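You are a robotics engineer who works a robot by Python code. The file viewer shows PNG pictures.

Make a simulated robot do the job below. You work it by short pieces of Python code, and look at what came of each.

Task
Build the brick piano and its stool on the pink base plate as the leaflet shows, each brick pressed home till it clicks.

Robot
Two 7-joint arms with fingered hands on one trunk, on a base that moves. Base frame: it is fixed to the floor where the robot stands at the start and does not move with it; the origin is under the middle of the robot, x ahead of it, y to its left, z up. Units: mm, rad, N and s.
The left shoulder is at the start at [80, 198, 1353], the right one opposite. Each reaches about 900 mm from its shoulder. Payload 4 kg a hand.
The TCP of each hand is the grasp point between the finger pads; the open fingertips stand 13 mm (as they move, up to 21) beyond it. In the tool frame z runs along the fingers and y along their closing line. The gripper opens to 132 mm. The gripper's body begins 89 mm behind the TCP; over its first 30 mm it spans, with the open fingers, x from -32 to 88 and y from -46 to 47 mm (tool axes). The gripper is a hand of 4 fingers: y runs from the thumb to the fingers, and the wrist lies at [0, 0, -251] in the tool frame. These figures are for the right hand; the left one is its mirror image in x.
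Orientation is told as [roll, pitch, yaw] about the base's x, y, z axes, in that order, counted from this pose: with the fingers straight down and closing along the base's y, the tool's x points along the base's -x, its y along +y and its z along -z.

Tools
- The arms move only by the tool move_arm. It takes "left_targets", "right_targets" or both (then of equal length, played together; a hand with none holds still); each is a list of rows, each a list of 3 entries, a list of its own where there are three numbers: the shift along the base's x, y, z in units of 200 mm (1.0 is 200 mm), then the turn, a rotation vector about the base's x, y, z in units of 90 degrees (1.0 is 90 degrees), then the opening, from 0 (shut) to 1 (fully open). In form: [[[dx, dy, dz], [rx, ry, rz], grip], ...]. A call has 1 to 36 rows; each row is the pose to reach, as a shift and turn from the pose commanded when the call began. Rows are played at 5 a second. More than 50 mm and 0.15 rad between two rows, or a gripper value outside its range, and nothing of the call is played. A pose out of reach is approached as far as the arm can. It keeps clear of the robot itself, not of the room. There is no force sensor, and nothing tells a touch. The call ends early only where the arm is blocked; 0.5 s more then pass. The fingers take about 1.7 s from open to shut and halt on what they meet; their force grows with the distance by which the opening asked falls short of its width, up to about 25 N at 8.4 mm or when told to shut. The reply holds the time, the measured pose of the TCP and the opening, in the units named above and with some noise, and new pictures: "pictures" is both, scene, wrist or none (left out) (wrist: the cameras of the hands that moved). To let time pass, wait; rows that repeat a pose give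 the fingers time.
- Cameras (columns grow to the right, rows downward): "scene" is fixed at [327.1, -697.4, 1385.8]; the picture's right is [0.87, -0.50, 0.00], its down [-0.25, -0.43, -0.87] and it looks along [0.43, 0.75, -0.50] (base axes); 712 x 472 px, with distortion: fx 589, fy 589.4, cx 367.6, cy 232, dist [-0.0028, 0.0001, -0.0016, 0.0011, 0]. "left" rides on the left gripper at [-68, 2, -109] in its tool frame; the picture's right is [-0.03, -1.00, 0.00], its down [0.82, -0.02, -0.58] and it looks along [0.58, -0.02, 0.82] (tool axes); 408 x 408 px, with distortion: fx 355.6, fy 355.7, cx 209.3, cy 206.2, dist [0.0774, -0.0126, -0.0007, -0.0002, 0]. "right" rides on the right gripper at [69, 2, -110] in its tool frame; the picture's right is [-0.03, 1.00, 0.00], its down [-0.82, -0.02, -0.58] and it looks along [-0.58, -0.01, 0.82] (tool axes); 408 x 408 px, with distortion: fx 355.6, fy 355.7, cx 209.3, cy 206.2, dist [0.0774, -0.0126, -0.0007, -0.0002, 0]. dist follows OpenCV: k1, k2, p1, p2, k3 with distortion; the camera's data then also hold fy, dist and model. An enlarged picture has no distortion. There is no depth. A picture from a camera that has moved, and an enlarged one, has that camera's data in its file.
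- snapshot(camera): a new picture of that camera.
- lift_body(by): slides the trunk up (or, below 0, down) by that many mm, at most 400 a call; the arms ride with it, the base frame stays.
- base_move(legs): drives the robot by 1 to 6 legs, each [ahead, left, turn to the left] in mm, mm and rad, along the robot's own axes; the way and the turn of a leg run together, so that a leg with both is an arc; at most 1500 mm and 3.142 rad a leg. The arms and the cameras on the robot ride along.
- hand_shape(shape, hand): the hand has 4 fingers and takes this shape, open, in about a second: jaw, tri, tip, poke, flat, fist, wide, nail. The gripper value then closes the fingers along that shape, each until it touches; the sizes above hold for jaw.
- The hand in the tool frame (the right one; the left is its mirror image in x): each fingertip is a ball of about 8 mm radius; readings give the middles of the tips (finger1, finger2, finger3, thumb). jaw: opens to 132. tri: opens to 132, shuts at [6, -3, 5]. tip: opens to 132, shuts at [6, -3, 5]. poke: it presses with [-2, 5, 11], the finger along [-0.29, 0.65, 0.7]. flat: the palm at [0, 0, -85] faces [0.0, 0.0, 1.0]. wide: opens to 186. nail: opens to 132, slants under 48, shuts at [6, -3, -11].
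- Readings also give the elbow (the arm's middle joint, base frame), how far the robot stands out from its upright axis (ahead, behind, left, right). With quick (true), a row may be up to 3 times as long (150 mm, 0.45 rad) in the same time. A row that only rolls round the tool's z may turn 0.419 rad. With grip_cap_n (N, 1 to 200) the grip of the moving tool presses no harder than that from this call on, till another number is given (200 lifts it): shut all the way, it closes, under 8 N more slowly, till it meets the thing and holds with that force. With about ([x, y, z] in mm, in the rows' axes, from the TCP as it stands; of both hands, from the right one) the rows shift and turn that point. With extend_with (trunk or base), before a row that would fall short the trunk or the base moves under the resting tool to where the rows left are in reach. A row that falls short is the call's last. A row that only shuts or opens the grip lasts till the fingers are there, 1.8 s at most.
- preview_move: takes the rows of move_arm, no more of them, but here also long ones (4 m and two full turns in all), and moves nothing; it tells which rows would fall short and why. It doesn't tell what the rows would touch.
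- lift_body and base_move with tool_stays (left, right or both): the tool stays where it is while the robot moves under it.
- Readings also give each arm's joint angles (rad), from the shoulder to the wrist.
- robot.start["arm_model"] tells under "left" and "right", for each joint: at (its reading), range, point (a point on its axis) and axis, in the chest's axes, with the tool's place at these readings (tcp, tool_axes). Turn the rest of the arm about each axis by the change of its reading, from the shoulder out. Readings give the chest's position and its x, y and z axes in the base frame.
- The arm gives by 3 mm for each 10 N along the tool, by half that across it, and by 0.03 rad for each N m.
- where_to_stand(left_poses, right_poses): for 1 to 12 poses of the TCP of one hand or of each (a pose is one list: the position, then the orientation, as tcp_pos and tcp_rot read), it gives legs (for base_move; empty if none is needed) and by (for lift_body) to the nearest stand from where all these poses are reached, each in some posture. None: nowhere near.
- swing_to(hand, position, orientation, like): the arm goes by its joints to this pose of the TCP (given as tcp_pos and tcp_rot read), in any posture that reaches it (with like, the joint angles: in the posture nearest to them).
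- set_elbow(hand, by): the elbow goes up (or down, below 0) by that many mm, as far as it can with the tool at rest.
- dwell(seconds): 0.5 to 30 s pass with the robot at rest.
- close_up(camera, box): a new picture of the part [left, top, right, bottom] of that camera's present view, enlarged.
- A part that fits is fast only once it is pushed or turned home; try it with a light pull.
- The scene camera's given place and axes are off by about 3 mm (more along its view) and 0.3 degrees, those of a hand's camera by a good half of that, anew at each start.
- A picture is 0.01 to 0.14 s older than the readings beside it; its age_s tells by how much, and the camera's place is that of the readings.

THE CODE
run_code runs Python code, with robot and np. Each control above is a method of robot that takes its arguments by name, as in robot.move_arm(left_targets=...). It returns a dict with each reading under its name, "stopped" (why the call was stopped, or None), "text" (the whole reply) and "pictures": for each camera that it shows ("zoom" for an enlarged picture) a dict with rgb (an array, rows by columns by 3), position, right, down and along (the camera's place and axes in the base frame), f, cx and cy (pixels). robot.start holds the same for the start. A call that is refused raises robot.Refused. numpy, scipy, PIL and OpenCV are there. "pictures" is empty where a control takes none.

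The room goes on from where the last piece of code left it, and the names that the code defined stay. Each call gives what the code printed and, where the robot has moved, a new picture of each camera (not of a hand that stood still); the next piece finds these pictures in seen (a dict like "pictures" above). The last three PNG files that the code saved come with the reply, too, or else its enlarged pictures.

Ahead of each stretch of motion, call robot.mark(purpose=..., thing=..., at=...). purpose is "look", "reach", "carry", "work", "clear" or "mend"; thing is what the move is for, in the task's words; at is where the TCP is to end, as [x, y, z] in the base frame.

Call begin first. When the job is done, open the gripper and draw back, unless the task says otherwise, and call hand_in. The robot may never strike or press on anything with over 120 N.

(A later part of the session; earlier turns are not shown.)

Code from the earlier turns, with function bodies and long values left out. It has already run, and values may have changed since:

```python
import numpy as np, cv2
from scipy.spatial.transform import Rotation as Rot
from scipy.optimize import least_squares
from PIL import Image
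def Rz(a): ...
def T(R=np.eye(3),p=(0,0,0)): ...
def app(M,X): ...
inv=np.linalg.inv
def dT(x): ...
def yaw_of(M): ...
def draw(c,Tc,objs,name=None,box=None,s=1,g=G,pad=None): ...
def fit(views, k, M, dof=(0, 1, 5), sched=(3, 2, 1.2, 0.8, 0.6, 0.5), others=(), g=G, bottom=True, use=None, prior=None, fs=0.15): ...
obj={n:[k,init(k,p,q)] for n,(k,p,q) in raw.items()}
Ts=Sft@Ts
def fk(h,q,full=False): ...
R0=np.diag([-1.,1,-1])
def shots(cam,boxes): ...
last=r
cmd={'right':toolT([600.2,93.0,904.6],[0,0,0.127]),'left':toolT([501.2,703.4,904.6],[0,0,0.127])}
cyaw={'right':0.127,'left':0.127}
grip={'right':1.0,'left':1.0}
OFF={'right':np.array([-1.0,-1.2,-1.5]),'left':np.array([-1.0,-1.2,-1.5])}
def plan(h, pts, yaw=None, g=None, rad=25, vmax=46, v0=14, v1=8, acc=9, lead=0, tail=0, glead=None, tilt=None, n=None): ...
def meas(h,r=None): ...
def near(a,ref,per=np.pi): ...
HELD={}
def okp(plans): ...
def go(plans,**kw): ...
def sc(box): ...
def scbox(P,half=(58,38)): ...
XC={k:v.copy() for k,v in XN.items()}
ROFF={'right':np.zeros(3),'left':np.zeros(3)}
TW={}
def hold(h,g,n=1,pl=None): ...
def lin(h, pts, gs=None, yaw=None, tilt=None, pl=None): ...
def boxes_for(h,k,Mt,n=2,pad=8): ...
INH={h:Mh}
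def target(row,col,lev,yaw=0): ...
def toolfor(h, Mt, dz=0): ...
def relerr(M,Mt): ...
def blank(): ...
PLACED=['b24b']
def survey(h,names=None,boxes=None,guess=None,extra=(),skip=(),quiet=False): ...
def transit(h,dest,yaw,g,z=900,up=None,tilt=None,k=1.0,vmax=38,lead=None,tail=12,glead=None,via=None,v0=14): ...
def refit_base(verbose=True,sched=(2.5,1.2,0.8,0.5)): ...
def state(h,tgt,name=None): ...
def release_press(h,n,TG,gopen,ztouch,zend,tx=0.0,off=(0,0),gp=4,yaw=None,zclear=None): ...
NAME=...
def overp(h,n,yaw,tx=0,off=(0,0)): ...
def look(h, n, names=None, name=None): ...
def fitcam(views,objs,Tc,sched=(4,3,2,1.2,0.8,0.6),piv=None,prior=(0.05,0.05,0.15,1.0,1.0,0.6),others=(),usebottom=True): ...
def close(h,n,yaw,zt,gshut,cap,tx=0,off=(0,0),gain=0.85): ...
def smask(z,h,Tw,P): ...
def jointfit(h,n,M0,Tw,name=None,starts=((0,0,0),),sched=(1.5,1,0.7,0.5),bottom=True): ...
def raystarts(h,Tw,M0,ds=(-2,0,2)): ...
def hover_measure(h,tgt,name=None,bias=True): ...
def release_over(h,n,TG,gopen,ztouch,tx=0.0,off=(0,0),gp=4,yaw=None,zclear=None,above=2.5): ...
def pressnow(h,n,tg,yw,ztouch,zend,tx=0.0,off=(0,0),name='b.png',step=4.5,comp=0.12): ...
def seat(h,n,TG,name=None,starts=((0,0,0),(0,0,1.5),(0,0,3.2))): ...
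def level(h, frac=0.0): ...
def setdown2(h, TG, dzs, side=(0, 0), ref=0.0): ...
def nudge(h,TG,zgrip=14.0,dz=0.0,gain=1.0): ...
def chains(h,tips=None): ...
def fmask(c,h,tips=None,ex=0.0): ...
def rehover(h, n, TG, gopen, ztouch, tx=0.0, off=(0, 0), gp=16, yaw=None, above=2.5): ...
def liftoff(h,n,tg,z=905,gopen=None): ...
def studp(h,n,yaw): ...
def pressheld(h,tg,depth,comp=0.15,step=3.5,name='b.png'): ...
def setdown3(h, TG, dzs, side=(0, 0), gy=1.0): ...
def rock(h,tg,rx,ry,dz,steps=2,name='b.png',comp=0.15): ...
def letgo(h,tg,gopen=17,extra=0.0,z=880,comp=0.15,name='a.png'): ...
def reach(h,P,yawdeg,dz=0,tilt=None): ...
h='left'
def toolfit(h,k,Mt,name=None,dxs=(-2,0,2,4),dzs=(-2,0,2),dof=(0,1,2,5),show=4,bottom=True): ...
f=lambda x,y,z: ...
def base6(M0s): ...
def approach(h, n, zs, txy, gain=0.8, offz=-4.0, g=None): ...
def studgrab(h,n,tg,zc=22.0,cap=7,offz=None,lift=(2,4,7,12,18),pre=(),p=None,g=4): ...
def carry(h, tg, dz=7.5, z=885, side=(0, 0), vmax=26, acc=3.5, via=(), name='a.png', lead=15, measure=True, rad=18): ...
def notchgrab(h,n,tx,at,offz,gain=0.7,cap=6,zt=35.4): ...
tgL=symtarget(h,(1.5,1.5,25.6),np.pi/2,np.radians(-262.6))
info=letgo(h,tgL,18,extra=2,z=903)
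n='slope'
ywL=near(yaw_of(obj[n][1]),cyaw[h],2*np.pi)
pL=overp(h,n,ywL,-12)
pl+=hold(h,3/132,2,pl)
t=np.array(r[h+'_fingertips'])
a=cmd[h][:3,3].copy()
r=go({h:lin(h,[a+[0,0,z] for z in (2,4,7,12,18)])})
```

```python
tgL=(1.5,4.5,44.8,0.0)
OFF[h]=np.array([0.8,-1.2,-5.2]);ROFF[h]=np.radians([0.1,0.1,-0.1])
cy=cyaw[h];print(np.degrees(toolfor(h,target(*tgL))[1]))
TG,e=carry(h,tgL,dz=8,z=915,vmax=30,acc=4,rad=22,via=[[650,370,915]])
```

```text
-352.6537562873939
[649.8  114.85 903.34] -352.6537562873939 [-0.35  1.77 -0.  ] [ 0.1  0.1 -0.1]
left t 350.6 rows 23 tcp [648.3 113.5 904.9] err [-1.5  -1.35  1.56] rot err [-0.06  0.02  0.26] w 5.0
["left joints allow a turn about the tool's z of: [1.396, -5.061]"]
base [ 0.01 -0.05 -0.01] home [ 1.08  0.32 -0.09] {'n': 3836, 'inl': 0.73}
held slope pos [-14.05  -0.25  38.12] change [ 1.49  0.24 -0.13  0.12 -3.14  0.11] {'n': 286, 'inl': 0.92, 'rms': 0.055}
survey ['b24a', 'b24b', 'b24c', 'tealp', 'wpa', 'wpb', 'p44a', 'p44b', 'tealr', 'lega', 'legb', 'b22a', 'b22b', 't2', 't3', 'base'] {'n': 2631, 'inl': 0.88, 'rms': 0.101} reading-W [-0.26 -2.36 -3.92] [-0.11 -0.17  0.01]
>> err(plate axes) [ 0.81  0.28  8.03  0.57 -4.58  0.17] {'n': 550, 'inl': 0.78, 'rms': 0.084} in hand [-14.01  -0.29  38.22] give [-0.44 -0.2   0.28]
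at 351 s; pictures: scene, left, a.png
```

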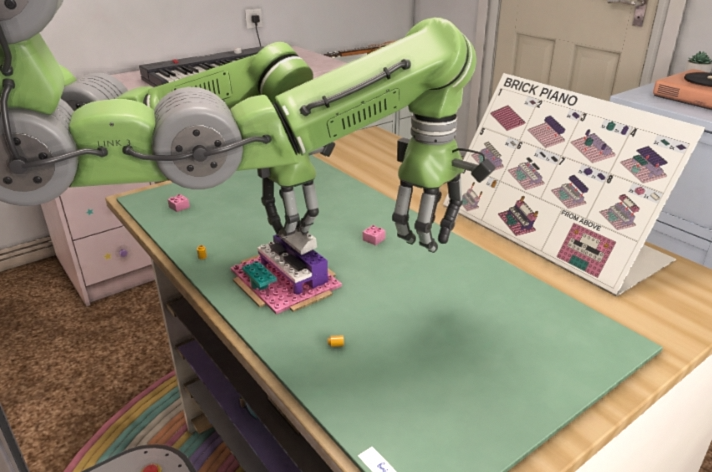

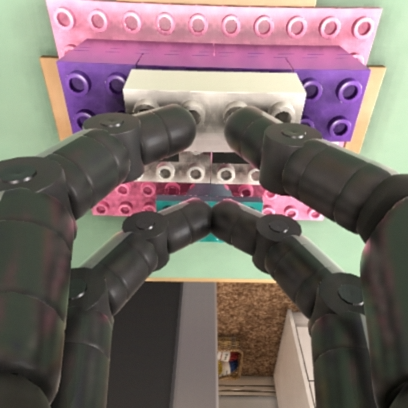

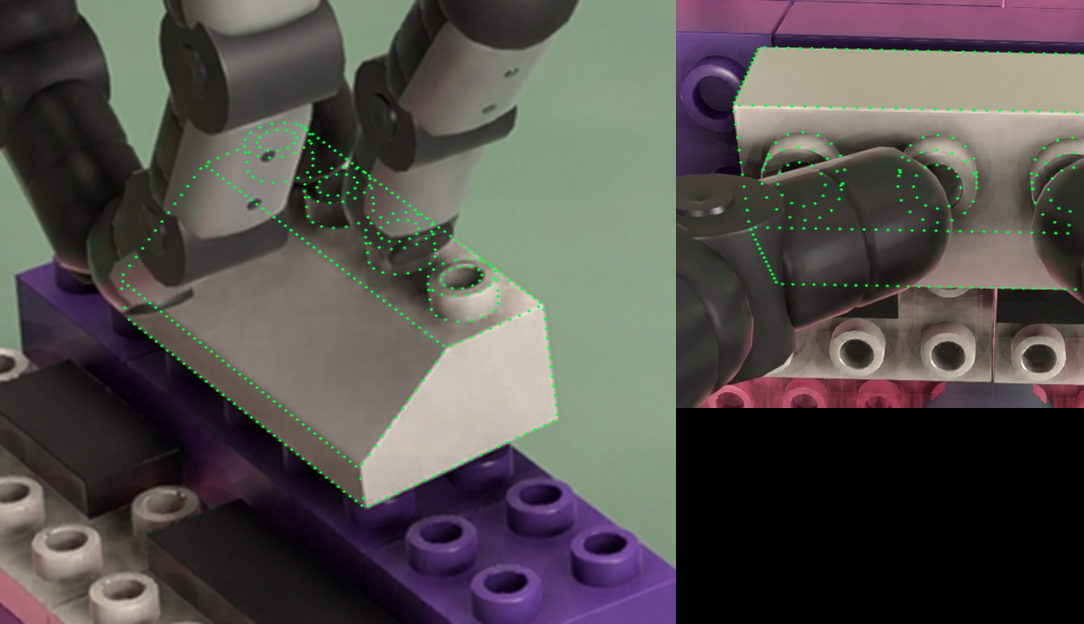

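```python
pl=setdown3(h,TG,[6.3,4.6,3.6,2.8,2.0]);ux=obj['base'][1][:3,0]
for (M,_,_),s in zip(pl,(0,0.0,0.3,0.9,1.3)): M[:3,3]+=ux*s
r=go({h:pl});print(r[h+'_fingertips'])
INH[h]=INH[h]@dT([0,0,0,0,np.radians(2.3),0]);INH[h][0,3]+=0.8
TG,e=hover_measure(h,tgL,'a.png',bias=False)
```

```text
left t 352.0 rows 5 tcp [649.6 113.4 899.9] err [-0.72 -1.28  2.59] rot err [0.06 0.04 0.06] w 5.0
["left joints allow a turn about the tool's z of: [1.396, -5.061]"]
[[-17.7, 14.8, 6.2], [18.1, 5.6, 4.5], [18.6, -6.0, 4.2], [-19.4, -11.4, 4.0]]
base [-0.   -0.02 -0.01] home [ 1.08  0.3  -0.1 ] {'n': 3836, 'inl': 0.72}
held slope pos [-12.1   -0.18  37.33] change [-1.07  0.12  0.94  0.07  2.72  0.11] {'n': 291, 'inl': 0.9, 'rms': 0.058}
survey ['b24a', 'b24b', 'b24c', 'tealp', 'wpa', 'wpb', 'p44a', 'p44b', 'tealr', 'lega', 'legb', 'b22a', 'b22b', 't2', 't3', 'base'] {'n': 2587, 'inl': 0.87, 'rms': 0.099} reading-W [ 0.05 -2.36 -3.89] [-0.02 -0.06  0.13]
>> err(plate axes) [-0.17  0.01  3.65  0.23  0.41 -0.09] {'n': 558, 'inl': 0.77, 'rms': 0.091} in hand [-12.01  -0.26  37.59] give [0.47 0.08 1.  ]
at 352 s; pictures: scene, left, a.png
```

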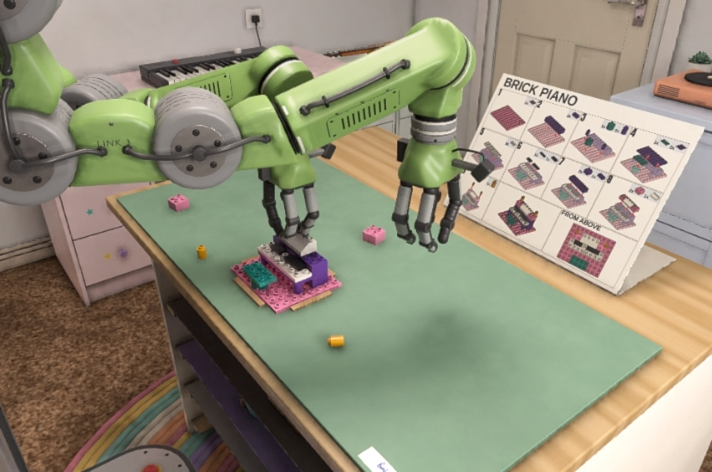

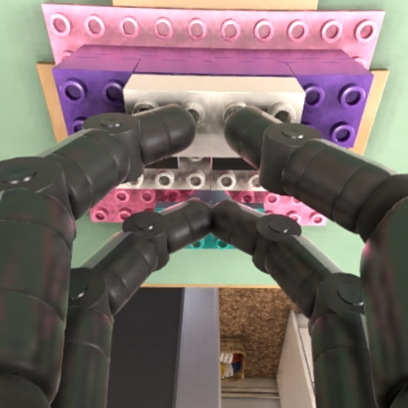

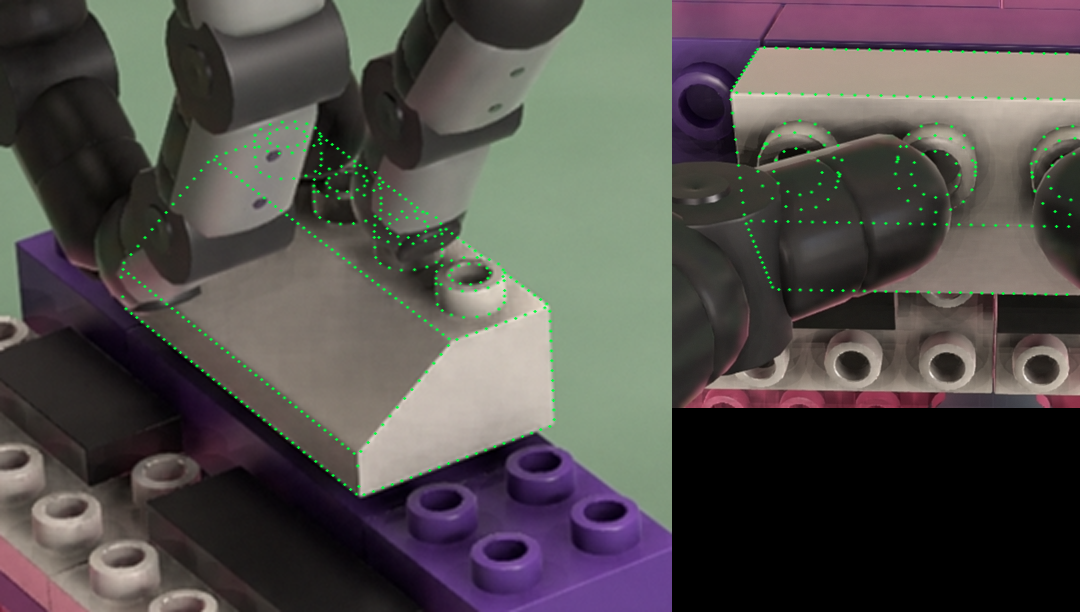

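```python
robot.mark(purpose='work',thing=NAME[n],at=[float(v) for v in cmd[h][:3,3]-[0,0,3]])
e=rock(h,tgL,0.0,0.0,16,steps=4,comp=0.2)
```

```text
left t 353.1 rows 4 tcp [651.  113.5 896.5] err [ 3.24 -3.11 15.19] rot err [-0.38 -1.58 -0.06] w 6.4
["left joints allow a turn about the tool's z of: [1.396, -5.061]"]
[[-17.9, 15.0, 4.9], [18.1, 5.6, 4.5], [18.6, -6.0, 4.2], [-19.4, -11.4, 4.0]]
base [-0.03 -0.03 -0.  ] home [ 1.06  0.26 -0.1 ] {'n': 3836, 'inl': 0.72}
survey ['b24a', 'b24b', 'b24c', 'tealp', 'wpa', 'wpb', 'p44a', 'p44b', 'tealr', 'lega', 'legb', 'b22a', 'b22b', 't2', 't3', 'base'] {'n': 2467, 'inl': 0.84, 'rms': 0.094} reading-W [-0.3  -2.05 -3.32] [-0.12 -0.16  0.08]
>> seat slope [-0.26 -0.22  2.5   0.29  0.17  0.05] {'n': 384, 'inl': 0.44, 'rms': 0.168}  give [ 4.77 -2.06 13.03] force ~43 N  TCP [-10.32  -0.18  37.32]
at 353 s; pictures: scene, left, b.png
```

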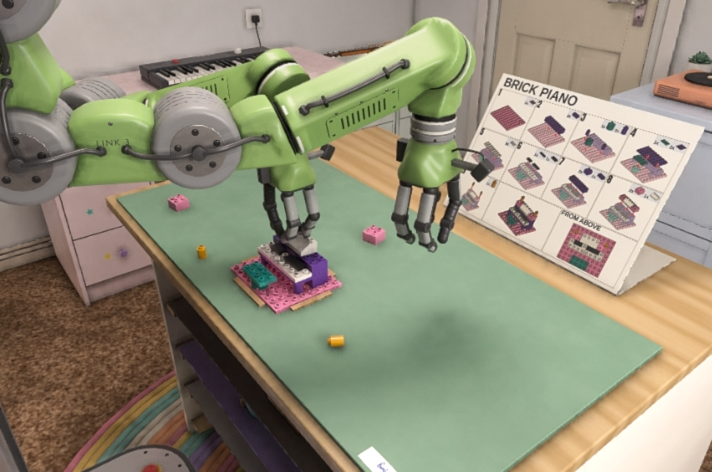

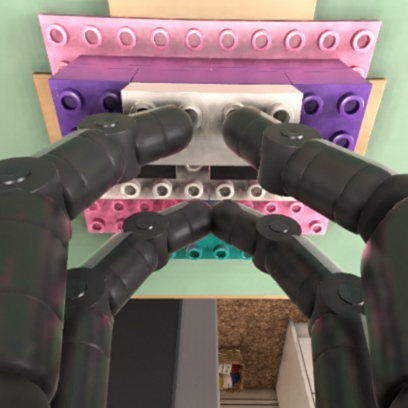

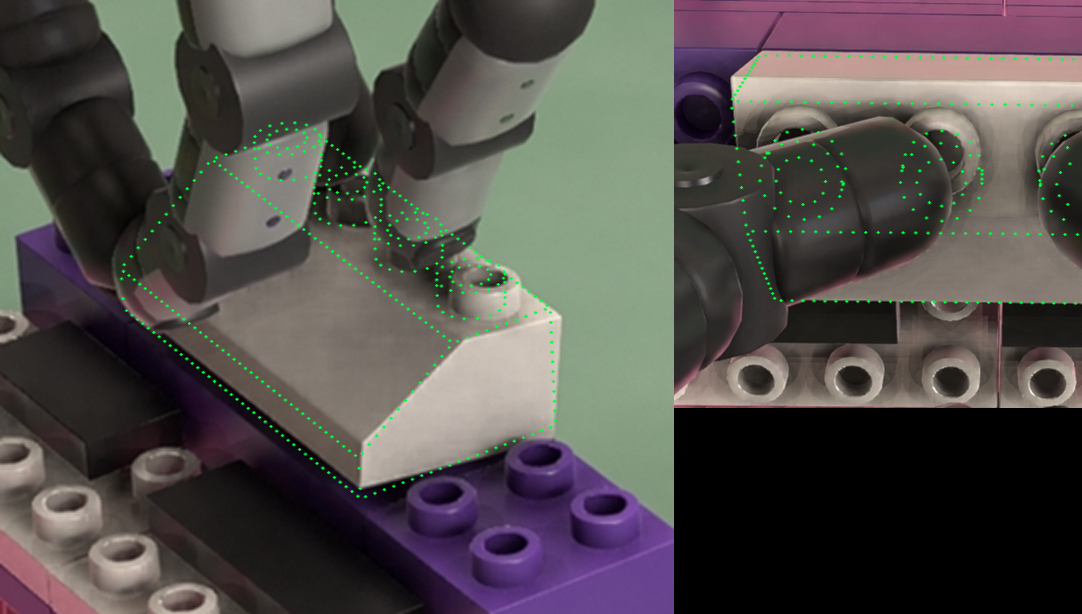

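```python
def seat2(h,n,tg,name='b.png',tilts=(0,3,6),zs=(0.5,2)):
    TG=target(*tg);k=obj[n][0];Tw=survey(h,skip=[n],quiet=True);Tc=Tw@XC[h]
    zz=[fmask(c,h) for c in shots(h,boxes_for(h,k,inv(Tw)@TG,pad=20))];z=smask(sc(scbox(app(TG,[0,0,10]))),h,Tw,app(TG,[0,0,8]))
    oth=[tuple(obj[m]) for m in PLACED if m!=n];res=[]
    for t in tilts:
        for dz in zs:
            M,info=fit([(c,Tc) for c in zz]+[(z,Ts)],k,TG@dT([0,0,dz,0,np.radians(t),0]),dof=range(6),sched=(1.5,1,0.7,0.5),others=oth,bottom=False);res.append((info['inl']-0.02*info['rms'],M,info))
    _,M,info=max(res,key=lambda t:t[0]);obj[n][1]=M;d=Tw[:3,3]-(cmd[h][:3,3]-OFF[h]);Mb=obj['base'][1]
    print('>> seat',relerr(M,TG),info,'give',Mb[:3,:3].T@d,'force ~%.0f'%(d[2]/0.3),'TCP',Mb[:3,:3].T@(Tw[:3,3]-TG[:3,3]),'hand tilt',np.degrees(Mb[:3,:3].T@Rot.from_matrix(Tw[:3,:3]@(Rz(cyaw[h])@R0).T).as_rotvec()))
    a=draw(z,Ts,[(k,M)],pad=60,s=2);b=draw(zz[0],Tc,[(k,M)]);H=max(a.shape[0],b.shape[0])
    Image.fromarray(np.hstack([np.pad(i,((0,H-i.shape[0]),(0,0),(0,0))) for i in(a,b)])).save(name)
    return relerr(M,TG)
e=seat2(h,n,tgL)
```

```text
>> seat [-0.36  0.09  2.3   0.24  6.93 -0.01] {'n': 432, 'inl': 0.77, 'rms': 0.091} give [ 4.46 -2.64 13.03] force ~43 TCP [-10.33  -0.17  37.32] hand tilt [-0.34 -1.29 -0.24]
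at 353 s; pictures: b.png
```

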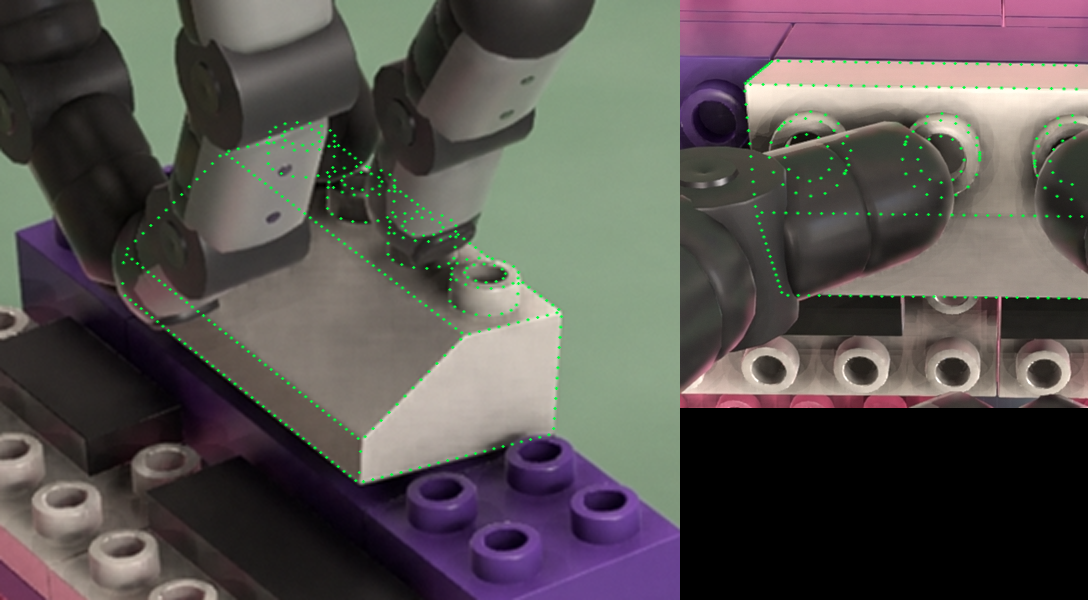

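```python
a=cmd[h][:3,3].copy();ux=obj['base'][1][:3,0];uy=obj['base'][1][:3,1]
r=go({h:lin(h,[a+t*(-ux*4.8+uy*0.9-[0,0,5.5]) for t in (0.35,0.7,1.0)])});print(r[h+'_fingertips'])
refit_base();e=seat2(h,n,tgL)
```

```text
left t 353.9 rows 3 tcp [648.4 112.7 894.3] err [ 5.51 -4.18 18.49] rot err [-0.49 -2.11 -0.06] w 7.3
["left joints allow a turn about the tool's z of: [1.396, -5.061]"]
[[-17.9, 15.0, 4.9], [18.1, 5.6, 4.5], [18.6, -6.0, 4.2], [-18.8, -10.0, 5.8]]
base [-0.03 -0.02 -0.  ] home [ 1.02  0.25 -0.1 ] {'n': 3836, 'inl': 0.71}
>> seat [-0.26  0.08  0.45  0.23  0.31 -0.09] {'n': 405, 'inl': 0.8, 'rms': 0.072} give [ 6.44 -3.71 16.94] force ~56 TCP [-13.12  -0.32  35.72] hand tilt [-0.57 -1.93 -0.29]
at 354 s; pictures: scene, b.png
```

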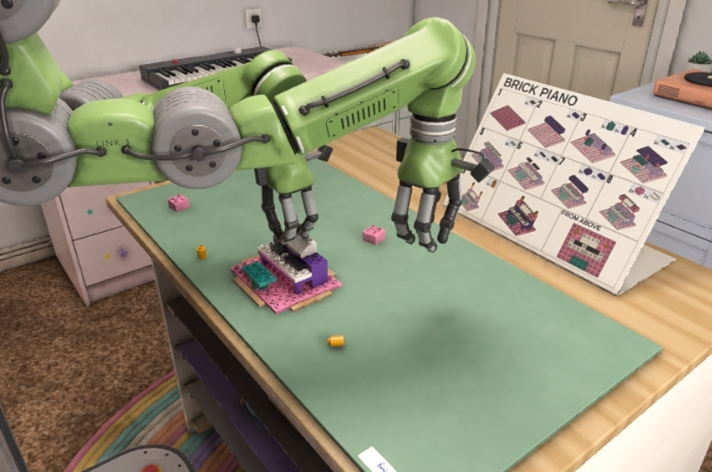

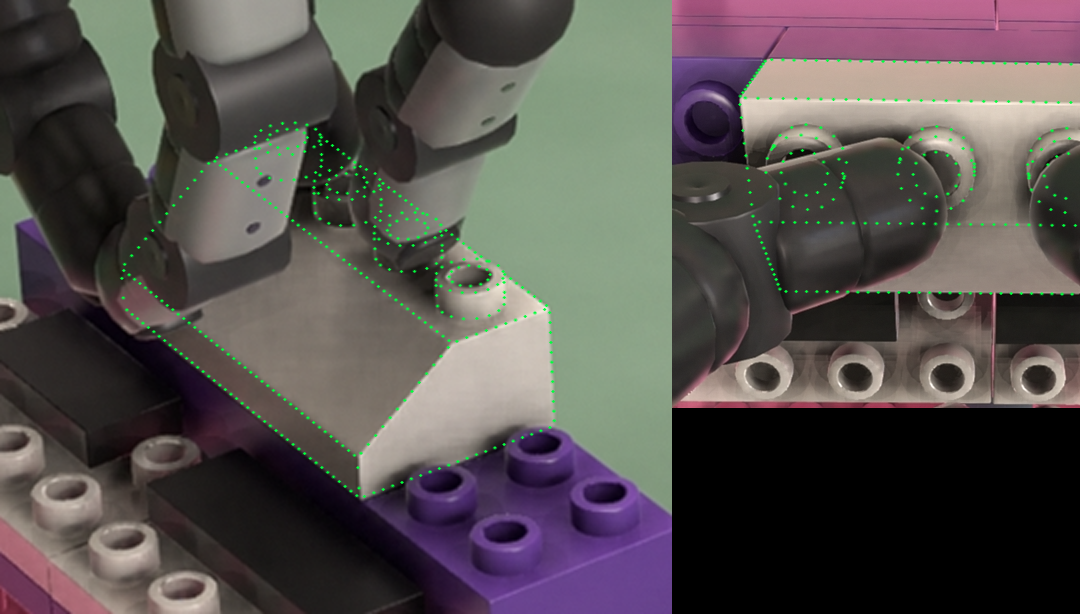

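```python
a=cmd[h][:3,3].copy()
r=go({h:lin(h,[a+t*(-ux*0.8+uy*0.5-[0,0,3.5]) for t in (0.5,1.0)])});print(r[h+'_fingertips'])
refit_base();e=seat2(h,n,tgL,tilts=(0,),zs=(0,0.5))
```

```text
left t 354.4 rows 2 tcp [648.2 112.8 894. ] err [ 6.17 -4.48 21.69] rot err [-0.51 -2.4  -0.24] w 7.9
["left joints allow a turn about the tool's z of: [1.396, -5.061]"]
[[-17.9, 15.0, 4.9], [18.1, 5.6, 4.5], [18.6, -6.0, 4.2], [-19.4, -10.7, 4.3]]
base [-0.03 -0.    0.  ] home [ 0.99  0.24 -0.1 ] {'n': 3836, 'inl': 0.71}
>> seat [-0.28  0.07  0.44  0.26  0.34 -0.09] {'n': 415, 'inl': 0.8, 'rms': 0.079} give [ 7.06 -4.14 20.21] force ~67 TCP [-13.27  -0.25  35.49] hand tilt [-0.64 -2.22 -0.3 ]
at 354 s; pictures: scene, b.png
```

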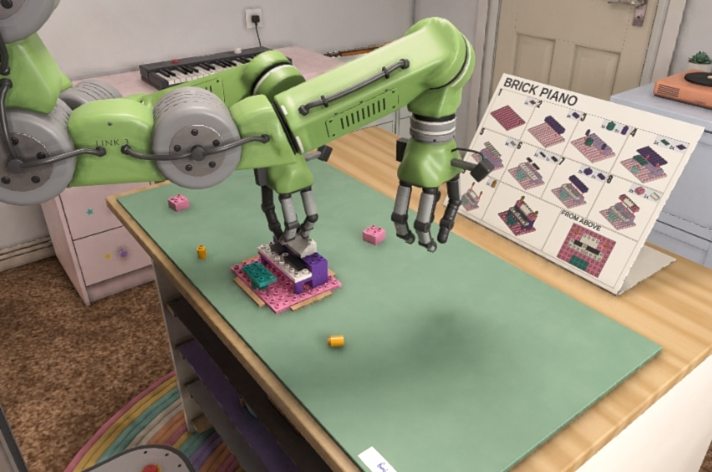

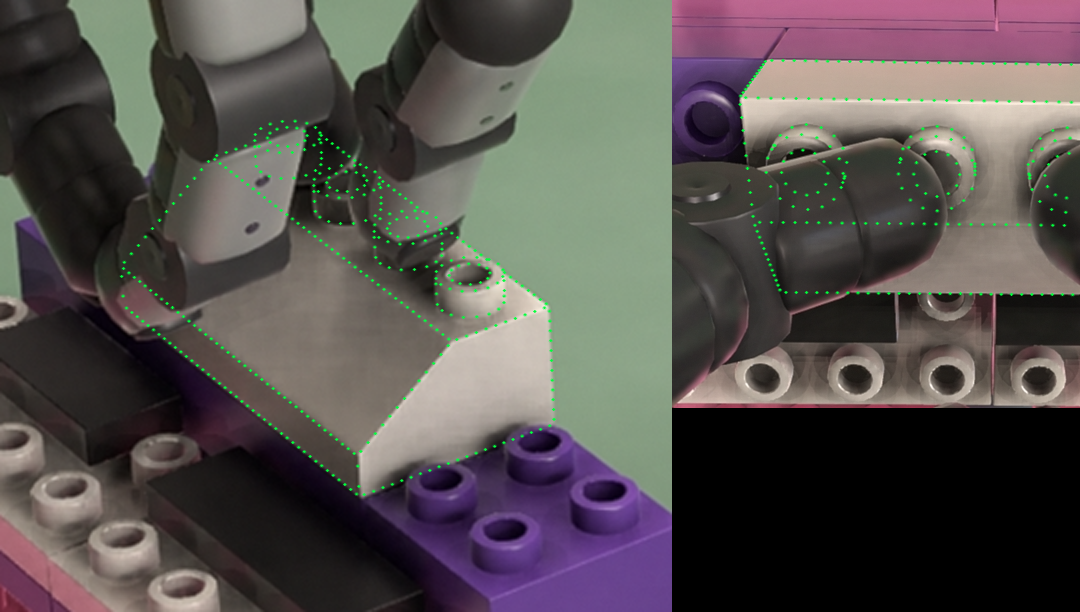

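```python
info=letgo(h,tgL,15,z=922)
c=app(obj['slope'][1],[-6,-22,2]);z=sc(scbox(c,(24,16)));Image.fromarray(z['rgb']).save('b.png')
for yw in (-254,-344,-164):
    for tx in (18,-18):
        P=overp('left','pinkb',np.radians(yw),tx)
        ok,t=reach('left',P+[0,0,34],yw);print(yw,tx,P,ok,'' if ok else t[:260])
```

```text
left t 357.0 rows 9 tcp [647.9 111.1 922.8] err [-1.66 -2.97  0.8 ] rot err [-0.1   0.06  0.04] w 15.4
["left joints allow a turn about the tool's z of: [1.396, -5.061]"]
base [-0.02  0.04  0.01] home [ 0.97  0.29 -0.09] {'n': 3697, 'inl': 0.81}
check slope [ 0.03  0.07 -0.15] {'n': 336, 'inl': 0.71, 'rms': 0.134}
-254 18 [536.89 493.11 805.92] True 
-254 -18 [546.81 458.5  805.92] True 
-344 18 [559.15 480.77 805.92] True 
-344 -18 [524.55 470.85 805.92] False left hand would fall short: row 4 (row 4: the arm would meet the robot's body; short by 41.0 mm and 0.017 rad; another posture of the arm reaches the last pose; with extend_with the robot looks for a place from which the rows are in reach)
left fingertips at t
-164 18 [524.55 470.85 805.92] False left hand would fall short: row 4 (row 4: joint 2, 3, 7 at its end (1 is at the shoulder); short by 48.0 mm and 2.321 rad; another posture of the arm reaches the last pose; with extend_with the robot looks for a place from which the rows are in reach)
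left fin
-164 -18 [559.15 480.77 805.92] False left hand would fall short: row 4 (row 4: joint 3, 7 at its end (1 is at the shoulder); short by 48.0 mm and 2.339 rad; another posture of the arm reaches the last pose; with extend_with the robot looks for a place from which the rows are in reach)
left finger
at 357 s; pictures: scene, left, a.png, b.png
```

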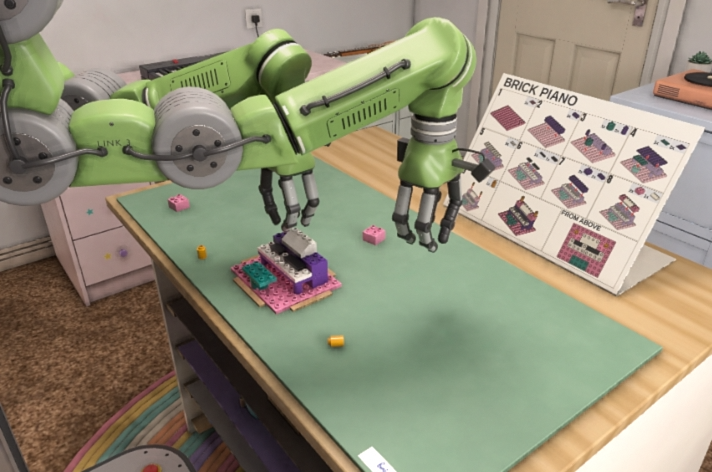

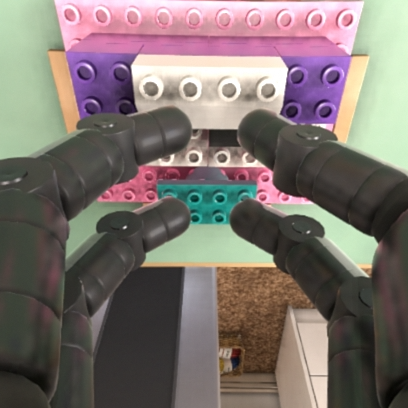

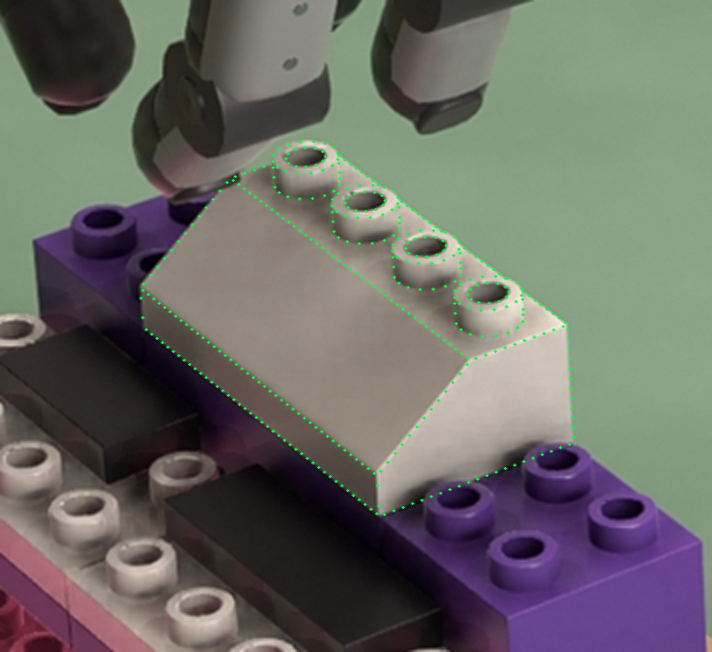

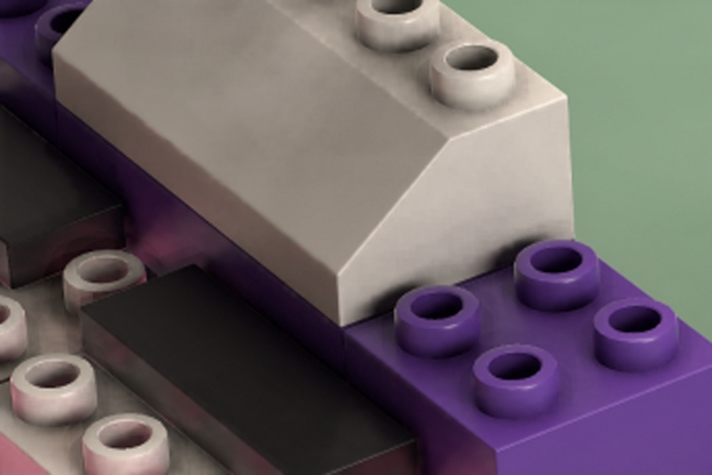

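```python
ywL=near(yaw_of(obj['pinkb'][1]),np.radians(-344),np.pi/2);ywR=near(yaw_of(obj['pinka'][1]),np.radians(112),np.pi/2)
OFF['left']=np.array([0.0,-1.2,-5.2]);OFF['right']=np.array([-1.5,-1.8,-4.2]);ROFF['right']=np.radians([0.15,-0.1,0.1])
pL=overp('left','pinkb',ywL,18);pR=overp('right','pinka',ywR,-18)
robot.mark(purpose='reach',thing=NAME['pinka'],at=[float(v) for v in pR+[0,0,35]])
plL=transit('left',pL+[0,0,50],ywL,14.5/132,z=922,vmax=36,via=[[640,330,922]])
plR=plan('right',[[815,40,930],np.r_[pR[:2],895],pR+[0,0,45]],yaw=ywR,g=14.5/132,rad=25,vmax=34,tail=12,tilt=ROFF['right'])
plR=hold('right',grip['right'],max(0,len(plL)-len(plR)))+plR
print(len(plL),okp({'left':plL,'right':plR}))
r=go({'left':plL,'right':plR},grip_cap_n=6)
look('right','pinka',name='a.png');look('left','pinkb',name='b.png')
```

```text
15 (False, "left hand would fall short: row 12 (row 12: the arm would meet the robot's body; short by 33.0 mm and 0.017 rad; another posture of the arm reaches the last pose; with extend_with the robot looks for a place from which the rows are in reach)\nleft fingertips at the last pose, as now bent (base frame): [[570.0, 498.0, 853.0], [535.0, 490.0, 853.0], [543.0, 460.0, 853.0], [578.0, 469.0, 853.0]]\nright fingertips at the last pose, as now bent (base frame): [[832.0, 110.0, 848.0], [819.0, 143.0, 848.0], [844.0, 154.0, 848.0], [859.0, 120.0, 847.0]]")
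Traceback (most recent call last):
  File "code188", line 9, in <module>
    r=go({'left':plL,'right':plR},grip_cap_n=6)
  File "code23", line 10, in go
    if not ok: raise RuntimeError('preview: '+t)
               ^^^^^^^^^^^^^^^^^^^^^^^^^^^^^^^^^
RuntimeError: preview: left hand would fall short: row 12 (row 12: the arm would meet the robot's body; short by 33.0 mm and 0.017 rad; another posture of the arm reaches the last pose; with extend_with the robot looks for a place from which the rows are in reach)
left fingertips at the last pose, as now bent (base frame): [[570.0, 498.0, 853.0], [535.0, 490.0, 853.0], [543.0, 460.0, 853.0], [578.0, 469.0, 853.0]]
right fingertips at the last pose, as now bent (base frame): [[832.0, 110.0, 848.0], [819.0, 143.0, 848.0], [844.0, 154.0, 848.0], [859.0, 120.0, 847.0]]
at 357 s; pictures: scene
```

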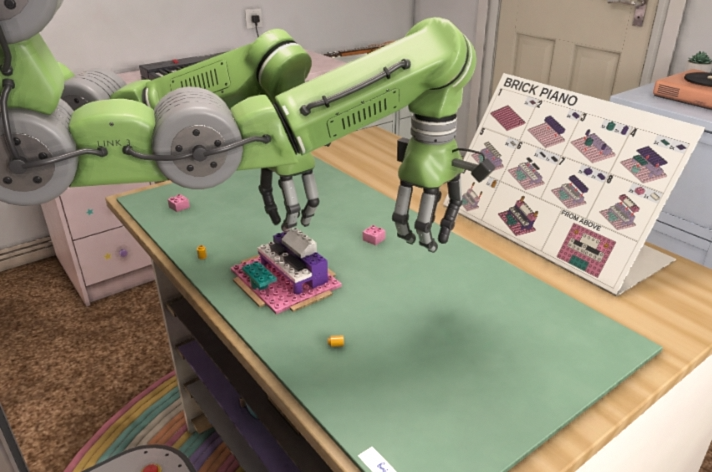

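```python
for yw,tx in ((-344,18),(-254,18)):
    y_=near(yaw_of(obj['pinkb'][1]),np.radians(yw),np.pi/2);p_=overp('left','pinkb',y_,tx)
    for zz in (885,872):
        pl=plan('left',[[655,250,922],[625,400,zz+8],np.r_[p_[:2],zz-6],p_+[0,0,48]],yaw=y_,g=14.5/132,rad=22,vmax=36,lead=30,tail=12,tilt=ROFF['left'])
        pl2=pl+lin('left',[p_+[0,0,33],p_+[0,0,55]],pl=pl)
        ok,t=okp({'left':pl2});print(yw,zz,len(pl),ok,t[:150])
```

```text
-344 885 15 True every row is in reach
left fingertips at the last pose, as now bent (base frame): [[570.0, 498.0, 858.0], [535.0, 490.0, 858.0], [543.0, 460.0, 858.0]
-344 872 14 True every row is in reach
left fingertips at the last pose, as now bent (base frame): [[570.0, 498.0, 858.0], [535.0, 490.0, 858.0], [543.0, 460.0, 858.0]
-254 885 16 True every row is in reach
left fingertips at the last pose, as now bent (base frame): [[515.0, 505.0, 858.0], [524.0, 470.0, 858.0], [553.0, 478.0, 858.0]
-254 872 16 True every row is in reach
left fingertips at the last pose, as now bent (base frame): [[515.0, 505.0, 858.0], [524.0, 470.0, 858.0], [553.0, 478.0, 858.0]
at 357 s; pictures: scene
```

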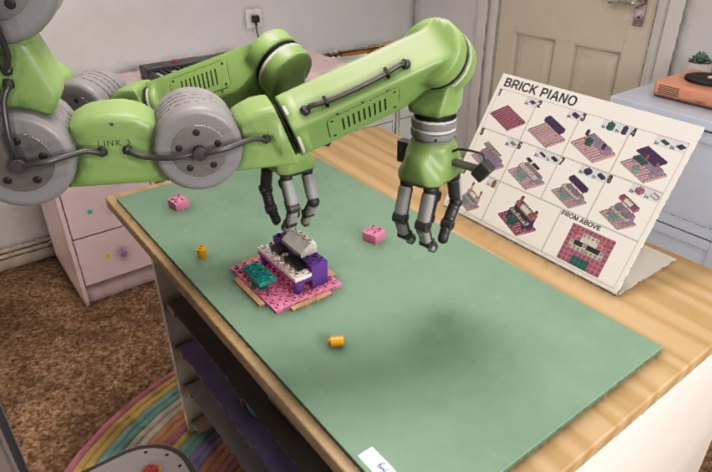

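```python
plL=plan('left',[[655,250,922],[628,410,888],np.r_[pL[:2],872],pL+[0,0,48]],yaw=ywL,g=14.5/132,rad=22,vmax=33,lead=30,tail=12,tilt=ROFF['left'])
plR=plan('right',[[815,40,930],np.r_[pR[:2],895],pR+[0,0,45]],yaw=ywR,g=14.5/132,rad=25,vmax=34,tail=12,tilt=ROFF['right'])
plR=hold('right',grip['right'],max(0,len(plL)-len(plR)))+plR
r=go({'left':plL,'right':plR},grip_cap_n=6)
look('right','pinka',name='a.png');look('left','pinkb',name='b.png')
```

```text
STOPPED stopped in row 13 (left hand): the arm was blocked (arm near the robot's body); the commanded pose is now the measured one clock: 360.3
left_tcp_pos: [597.2, 436.0, 882.7]
left_tcp_rot: [-0.008, -0.001, 0.25]
left_width: 15.0
left_shape: jaw
left_fingertips: [[-17.9, 15.0, 4.9], [18.1, 16.2, 4.8], [18.2, -15.3, 4.4], [-19.4, -15.1, 4.7]]
left_joint angles: [0.065, -0.679, 1.328, 1.227, 2.246, 2.391, -2.414]
left_elbow: [299.1, 383.3, 1071.2]
right_tcp_pos: [829.2, 97.4, 906.6]
right_tcp_rot: [0.013, -0.001, 1.97]
right_width: 12.8
right_shape: jaw
right_fingertips: [[17.5, 14.5, 4.8], [-17.6, 15.2, 5.6], [-18.4, -15.4, 5.0], [20.1, -14.7, 5.9]]
right_joint angles: [-0.096, 0.258, 0.934, 0.597, 2.325, 2.258, -0.99]
right_elbow: [530.2, 31.3, 1123.6]
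left joints allow a turn about the tool's z of: [0.698, -5.76]
right joints allow a turn about the tool's z of: [4.189, -2.094]
trunk travel left (down, up): [-725.0, 115.0]
robot x, y, heading: [219.1, 172.3, 0.13]
stands out: [659.0, 275.0, 277.0, 275.0]
chest position: [222.7, 169.7, 1320.3]
chest axes: [[0.9919, 0.1273, -0.0023], [-0.1273, 0.9919, 0.0008], [0.0024, -0.0005, 1.0]]
stopped in row 13 (left hand): the arm was blocked (arm near the robot's body); the commanded pose is now the measured one
left t 360.3 rows 15 tcp [597.2 436.  882.7] err [ 39.29 -44.58  28.5 ] rot err [-0.37  0.01 -1.47] w 15.0
right t 360.3 rows 15 tcp [829.2  97.4 906.6] err [ -7.58 -34.89  54.4 ] rot err [-0.39  0.81  0.24] w 12.8
["left joints allow a turn about the tool's z of: [0.698, -5.76]", "right joints allow a turn about the tool's z of: [4.189, -2.094]", "stopped in row 13 (left hand): the arm was blocked (arm near the robot's body); the commanded pose is now the measured one"]
survey ['pinka'] {'n': 249, 'inl': 0.88, 'rms': 0.104} reading-W [-0.99 -3.15 -4.7 ] [ 0.13 -0.11  0.07]
look pinka [-0.03  0.04  0.09] {'n': 247, 'inl': 0.87, 'rms': 0.093} in tool [-45.86 -22.08  99.55] OFF [  6.59  31.74 -59.1 ] [ 0.52 -0.92 -0.17]
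survey ['pinkb'] {'n': 74, 'inl': 0.84, 'rms': 0.064} reading-W [-1.27 -3.75 -4.4 ] [-0.02 -0.02 -0.02]
look pinkb [-0.01 -0.01 -0.09] {'n': 69, 'inl': 0.84, 'rms': 0.076} in tool [46.94 50.81 75.28] OFF [-40.56  40.84 -32.9 ] [ 0.35 -0.03  1.45]
at 360 s; pictures: scene, right, left, a.png, b.png
```

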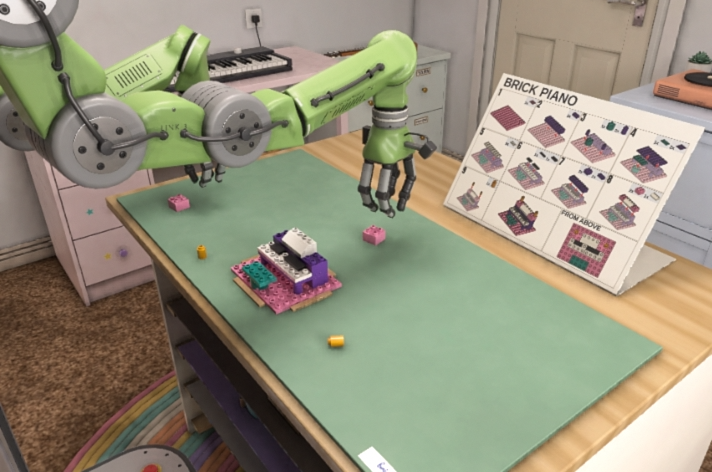

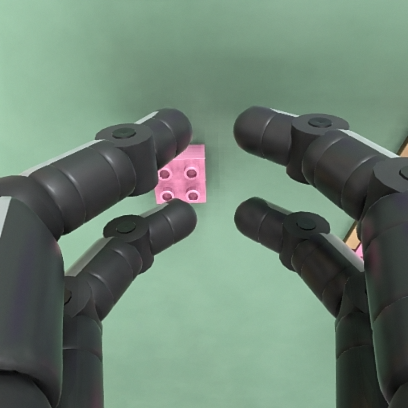

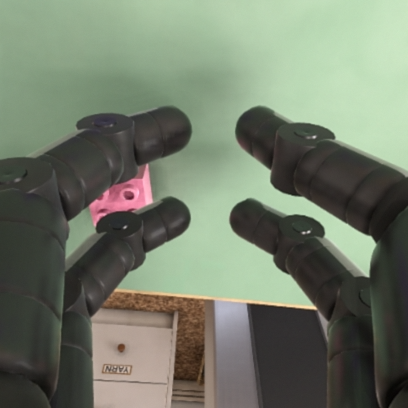

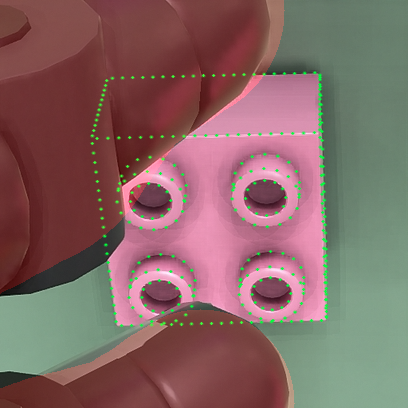

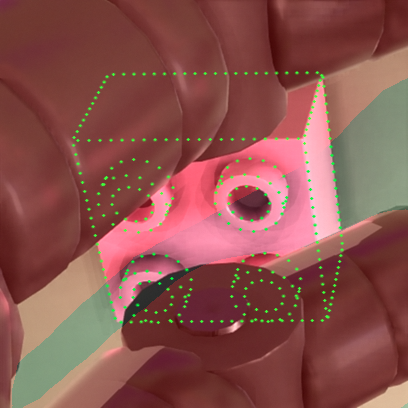

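```python
for hh,ref in (('left',np.radians(-345)),('right',np.radians(112))):
    cmd[hh]=meas(hh);cyaw[hh]=near(last[hh+'_tcp_rot'][2],ref,2*np.pi);grip[hh]=14.5/132
OFF['left']=np.array([0.0,-1.2,-5.2]);OFF['right']=np.array([-1.5,-1.8,-4.2]);ROFF['right']=np.radians([0.15,-0.1,0.1]);ROFF['left']=np.radians([0.1,0.1,-0.1])
robot.mark(purpose='mend',thing=NAME['pinkb'],at=[float(v) for v in cmd['left'][:3,3]])
r=robot.set_elbow(hand='left',by=35);last=r;print(r['text'])
for hh in cmd: print(hh,meas(hh)[:3,3]-cmd[hh][:3,3])
```

```text
clock: 361.1
left_tcp_pos: [597.6, 436.1, 882.8]
left_tcp_rot: [-0.009, -0.001, 0.25]
left_width: 15.0
left_shape: jaw
left_fingertips: [[-17.9, 15.0, 4.9], [18.1, 16.2, 4.8], [18.2, -15.3, 4.4], [-19.4, -15.1, 4.7]]
left_joint angles: [0.063, -0.679, 1.33, 1.22, 2.257, 2.377, -2.403]
left_elbow: [297.6, 380.2, 1073.5]
right_tcp_pos: [829.3, 97.3, 906.1]
right_tcp_rot: [0.013, -0.001, 1.97]
right_width: 12.8
right_shape: jaw
right_fingertips: [[17.5, 14.5, 4.8], [-17.6, 15.2, 5.6], [-18.4, -15.4, 5.0], [20.1, -14.7, 5.9]]
right_joint angles: [-0.094, 0.26, 0.925, 0.599, 2.332, 2.25, -0.984]
right_elbow: [532.6, 32.4, 1125.3]
trunk travel left (down, up): [-725.0, 115.0]
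robot x, y, heading: [219.2, 172.3, 0.13]
stands out: [659.0, 275.0, 277.0, 275.0]
chest position: [222.1, 170.7, 1322.8]
chest axes: [[0.9919, 0.1271, -0.0022], [-0.1271, 0.9919, 0.0], [0.0022, 0.0003, 1.0]]
right [ 0.1 -0.1 -0.5]
left [0.4 0.1 0.1]
at 361 s; pictures: scene
```

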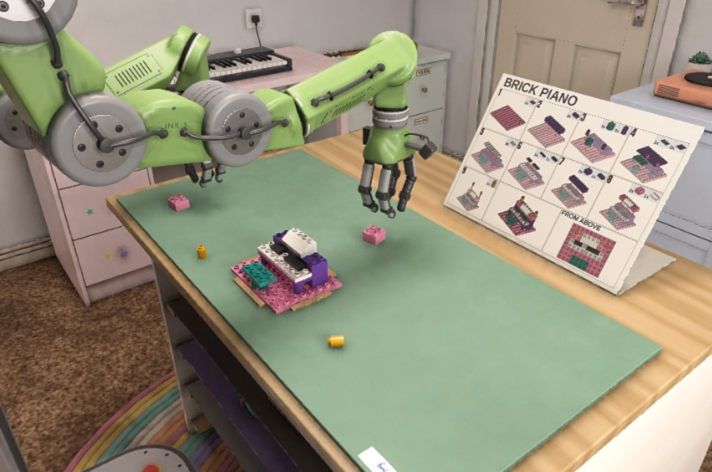

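```python
AM=robot.start['arm_model'];print({k:(v if k not in('left','right') else list(v.keys()) if isinstance(v,dict) else type(v)) for k,v in AM.items()})
print(AM['left'])
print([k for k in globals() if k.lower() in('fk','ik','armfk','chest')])
```

```text
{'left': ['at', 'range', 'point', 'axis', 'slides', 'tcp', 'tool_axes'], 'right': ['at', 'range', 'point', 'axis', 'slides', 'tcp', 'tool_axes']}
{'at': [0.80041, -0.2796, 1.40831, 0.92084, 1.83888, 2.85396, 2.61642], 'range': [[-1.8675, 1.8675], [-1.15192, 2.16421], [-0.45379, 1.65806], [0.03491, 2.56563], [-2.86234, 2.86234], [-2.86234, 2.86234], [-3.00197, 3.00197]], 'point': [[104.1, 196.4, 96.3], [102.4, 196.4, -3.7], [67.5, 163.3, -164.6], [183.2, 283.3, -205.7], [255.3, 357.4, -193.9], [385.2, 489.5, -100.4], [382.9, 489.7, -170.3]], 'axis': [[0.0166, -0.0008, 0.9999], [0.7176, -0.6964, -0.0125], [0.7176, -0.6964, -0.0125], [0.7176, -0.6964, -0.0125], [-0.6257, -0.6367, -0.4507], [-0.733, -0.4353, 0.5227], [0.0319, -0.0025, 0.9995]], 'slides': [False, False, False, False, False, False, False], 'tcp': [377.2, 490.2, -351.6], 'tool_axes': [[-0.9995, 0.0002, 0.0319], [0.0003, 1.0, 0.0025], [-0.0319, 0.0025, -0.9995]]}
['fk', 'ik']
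at 361 s; pictures: none, as the robot has not moved
```

```python
def chest(): return T(np.array(last['chest axes']).T,last['chest position'])
C=chest();q0=np.array(last['left_joint angles'])
M,P=fk('left',q0,True);print((C@M)[:3,3],app(C,P).round(0))
def ikfix(h,Mt,C,q0,q1):
    m=AM[h];lo,hi=np.array(m['range']).T;Mc=inv(C)@Mt
    def f(x):
        q=np.r_[q1,x];M=fk(h,q);return np.r_[M[:3,3]-Mc[:3,3],200*Rot.from_matrix(M[:3,:3]@Mc[:3,:3].T).as_rotvec(),0.02*(x-q0[1:])]
    s=least_squares(f,np.clip(q0[1:],lo[1:]+1e-3,hi[1:]-1e-3),bounds=(lo[1:],hi[1:]));return np.r_[q1,s.x],float(np.linalg.norm(s.fun[:6]))
Mt=T(Rz(ywL)@R0,pL+[0,0,48])
for dzc in (0,40):
  Cc=T(p=(0,0,dzc))@C
  for q1 in np.arange(-0.1,0.8,0.1):
    q,e=ikfix('left',Mt,Cc,q0,q1);M,P=fk('left',q,True);print(dzc,round(q1,2),q.round(2),round(e,1),'chest-frame j3',P[2].round(0),'j4',P[3].round(0))
print(fk('left',q0,True)[1][2:4])
```

```text
[613.24 437.98 874.77] [[ 301.  379. 1419.]
 [ 299.  379. 1319.]
 [ 193.  358. 1190.]
 [ 319.  383. 1076.]
 [ 420.  403. 1068.]
 [ 616.  440. 1126.]
 [ 615.  440. 1056.]]
0 -0.1 [-0.1  -0.18  0.05  2.22  1.58  2.86 -2.74] 59.5 chest-frame j3 [  69.  200. -168.] j4 [  81.  198. -340.]
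0 0.0 [ 0.   -0.26  0.24  2.1   1.66  2.86 -2.8 ] 42.4 chest-frame j3 [  57.  197. -165.] j4 [  88.  197. -334.]
0 0.1 [ 0.1  -0.29  0.33  2.04  1.74  2.86 -2.87] 25.1 chest-frame j3 [  52.  192. -164.] j4 [  93.  196. -331.]
0 0.2 [ 0.2  -0.3   0.37  2.01  1.82  2.86 -2.93] 7.6 chest-frame j3 [  51.  187. -163.] j4 [  95.  196. -329.]
0 0.3 [ 0.3  -1.08  1.66  1.08  2.52  2.02 -2.39] 10.0 chest-frame j3 [-40. 153. -81.] j4 [  75.  189. -204.]
0 0.4 [ 0.4  -0.79  1.17  1.48  2.41  2.32 -2.64] 27.5 chest-frame j3 [ -10.  150. -120.] j4 [  76.  187. -264.]
0 0.5 [ 0.5  -0.39  0.46  1.97  2.17  2.73 -3.  ] 44.8 chest-frame j3 [  44.  166. -158.] j4 [  84.  190. -324.]
0 0.6 [ 0.6  -0.45  0.52  1.95  2.32  2.64 -3.  ] 61.8 chest-frame j3 [  39.  155. -154.] j4 [  76.  182. -319.]
0 0.7 [ 0.7  -0.55  0.61  1.92  2.47  2.53 -3.  ] 78.3 chest-frame j3 [  33.  140. -146.] j4 [  66.  170. -312.]
40 -0.1 [-0.1  -0.1  -0.19  2.25  1.9   2.51 -2.4 ] 59.5 chest-frame j3 [  84.  198. -171.] j4 [  68.  200. -342.]
40 0.0 [ 0.   -0.07 -0.2   2.24  1.94  2.55 -2.51] 42.4 chest-frame j3 [  88.  197. -171.] j4 [  77.  197. -342.]
40 0.1 [ 0.1  -0.05 -0.19  2.23  1.99  2.58 -2.6 ] 25.0 chest-frame j3 [  91.  196. -171.] j4 [  83.  195. -343.]
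40 0.2 [ 0.2  -0.07 -0.14  2.2   2.06  2.59 -2.69] 7.5 chest-frame j3 [  89.  194. -171.] j4 [  86.  195. -343.]
40 0.3 [ 0.3  -1.05  1.66  0.93  2.61  1.83 -2.3 ] 10.1 chest-frame j3 [-38. 153. -84.] j4 [  79.  190. -204.]
40 0.4 [ 0.4  -0.62  0.84  1.61  2.43  2.28 -2.62] 27.7 chest-frame j3 [  11.  159. -139.] j4 [  75.  187. -296.]
40 0.5 [ 0.5  -0.13 -0.08  2.18  2.32  2.54 -2.86] 45.0 chest-frame j3 [  81.  186. -170.] j4 [  78.  187. -342.]
40 0.6 [ 0.6  -0.13 -0.14  2.23  2.42  2.5  -2.91] 62.1 chest-frame j3 [  82.  185. -170.] j4 [  71.  179. -341.]
40 0.7 [ 0.7  -0.14 -0.18  2.26  2.52  2.46 -2.96] 78.7 chest-frame j3 [  81.  181. -170.] j4 [  64.  169. -340.]
[[  -5.01  189.9  -132.67]
 [ 123.23  198.23 -246.52]]
at 361 s; pictures: none, as the robot has not moved
```

```python
r=robot.set_elbow(hand='left',by=-40);last=r;print(r['stopped'],r['left_joint angles'],r['left_elbow'],r['chest position'])
for hh in cmd: print(hh,meas(hh)[:3,3]-cmd[hh][:3,3])
plL=plan('left',[np.r_[pL[:2],870],pL+[0,0,48]],yaw=ywL,g=14.5/132,rad=15,vmax=20,tail=10,tilt=ROFF['left'])
plR=plan('right',[np.r_[pR[:2],885],pR+[0,0,45]],yaw=ywR,g=14.5/132,rad=20,vmax=22,tail=12,tilt=ROFF['right'])
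print(len(plL),len(plR),okp({'left':plL+lin('left',[pL+[0,0,33],pL+[0,0,55],pL+[-15,0,55]],pl=plL),'right':plR}))
```

```text
None [0.063, -0.679, 1.33, 1.22, 2.257, 2.377, -2.403] [297.6, 380.2, 1073.5] [222.1, 170.9, 1322.8]
right [ 0.1  0.1 -0.4]
left [0.4 0.3 0.1]
5 5 (True, 'every row is in reach\nleft fingertips at the last pose, as now bent (base frame): [[557.0, 501.0, 857.0], [522.0, 492.0, 857.0], [530.0, 462.0, 857.0], [566.0, 472.0, 857.0]]\nright fingertips at the last pose, as now bent (base frame): [[831.0, 111.0, 848.0], [816.0, 144.0, 848.0], [844.0, 155.0, 848.0], [858.0, 121.0, 847.0]]')
at 362 s; pictures: scene
```

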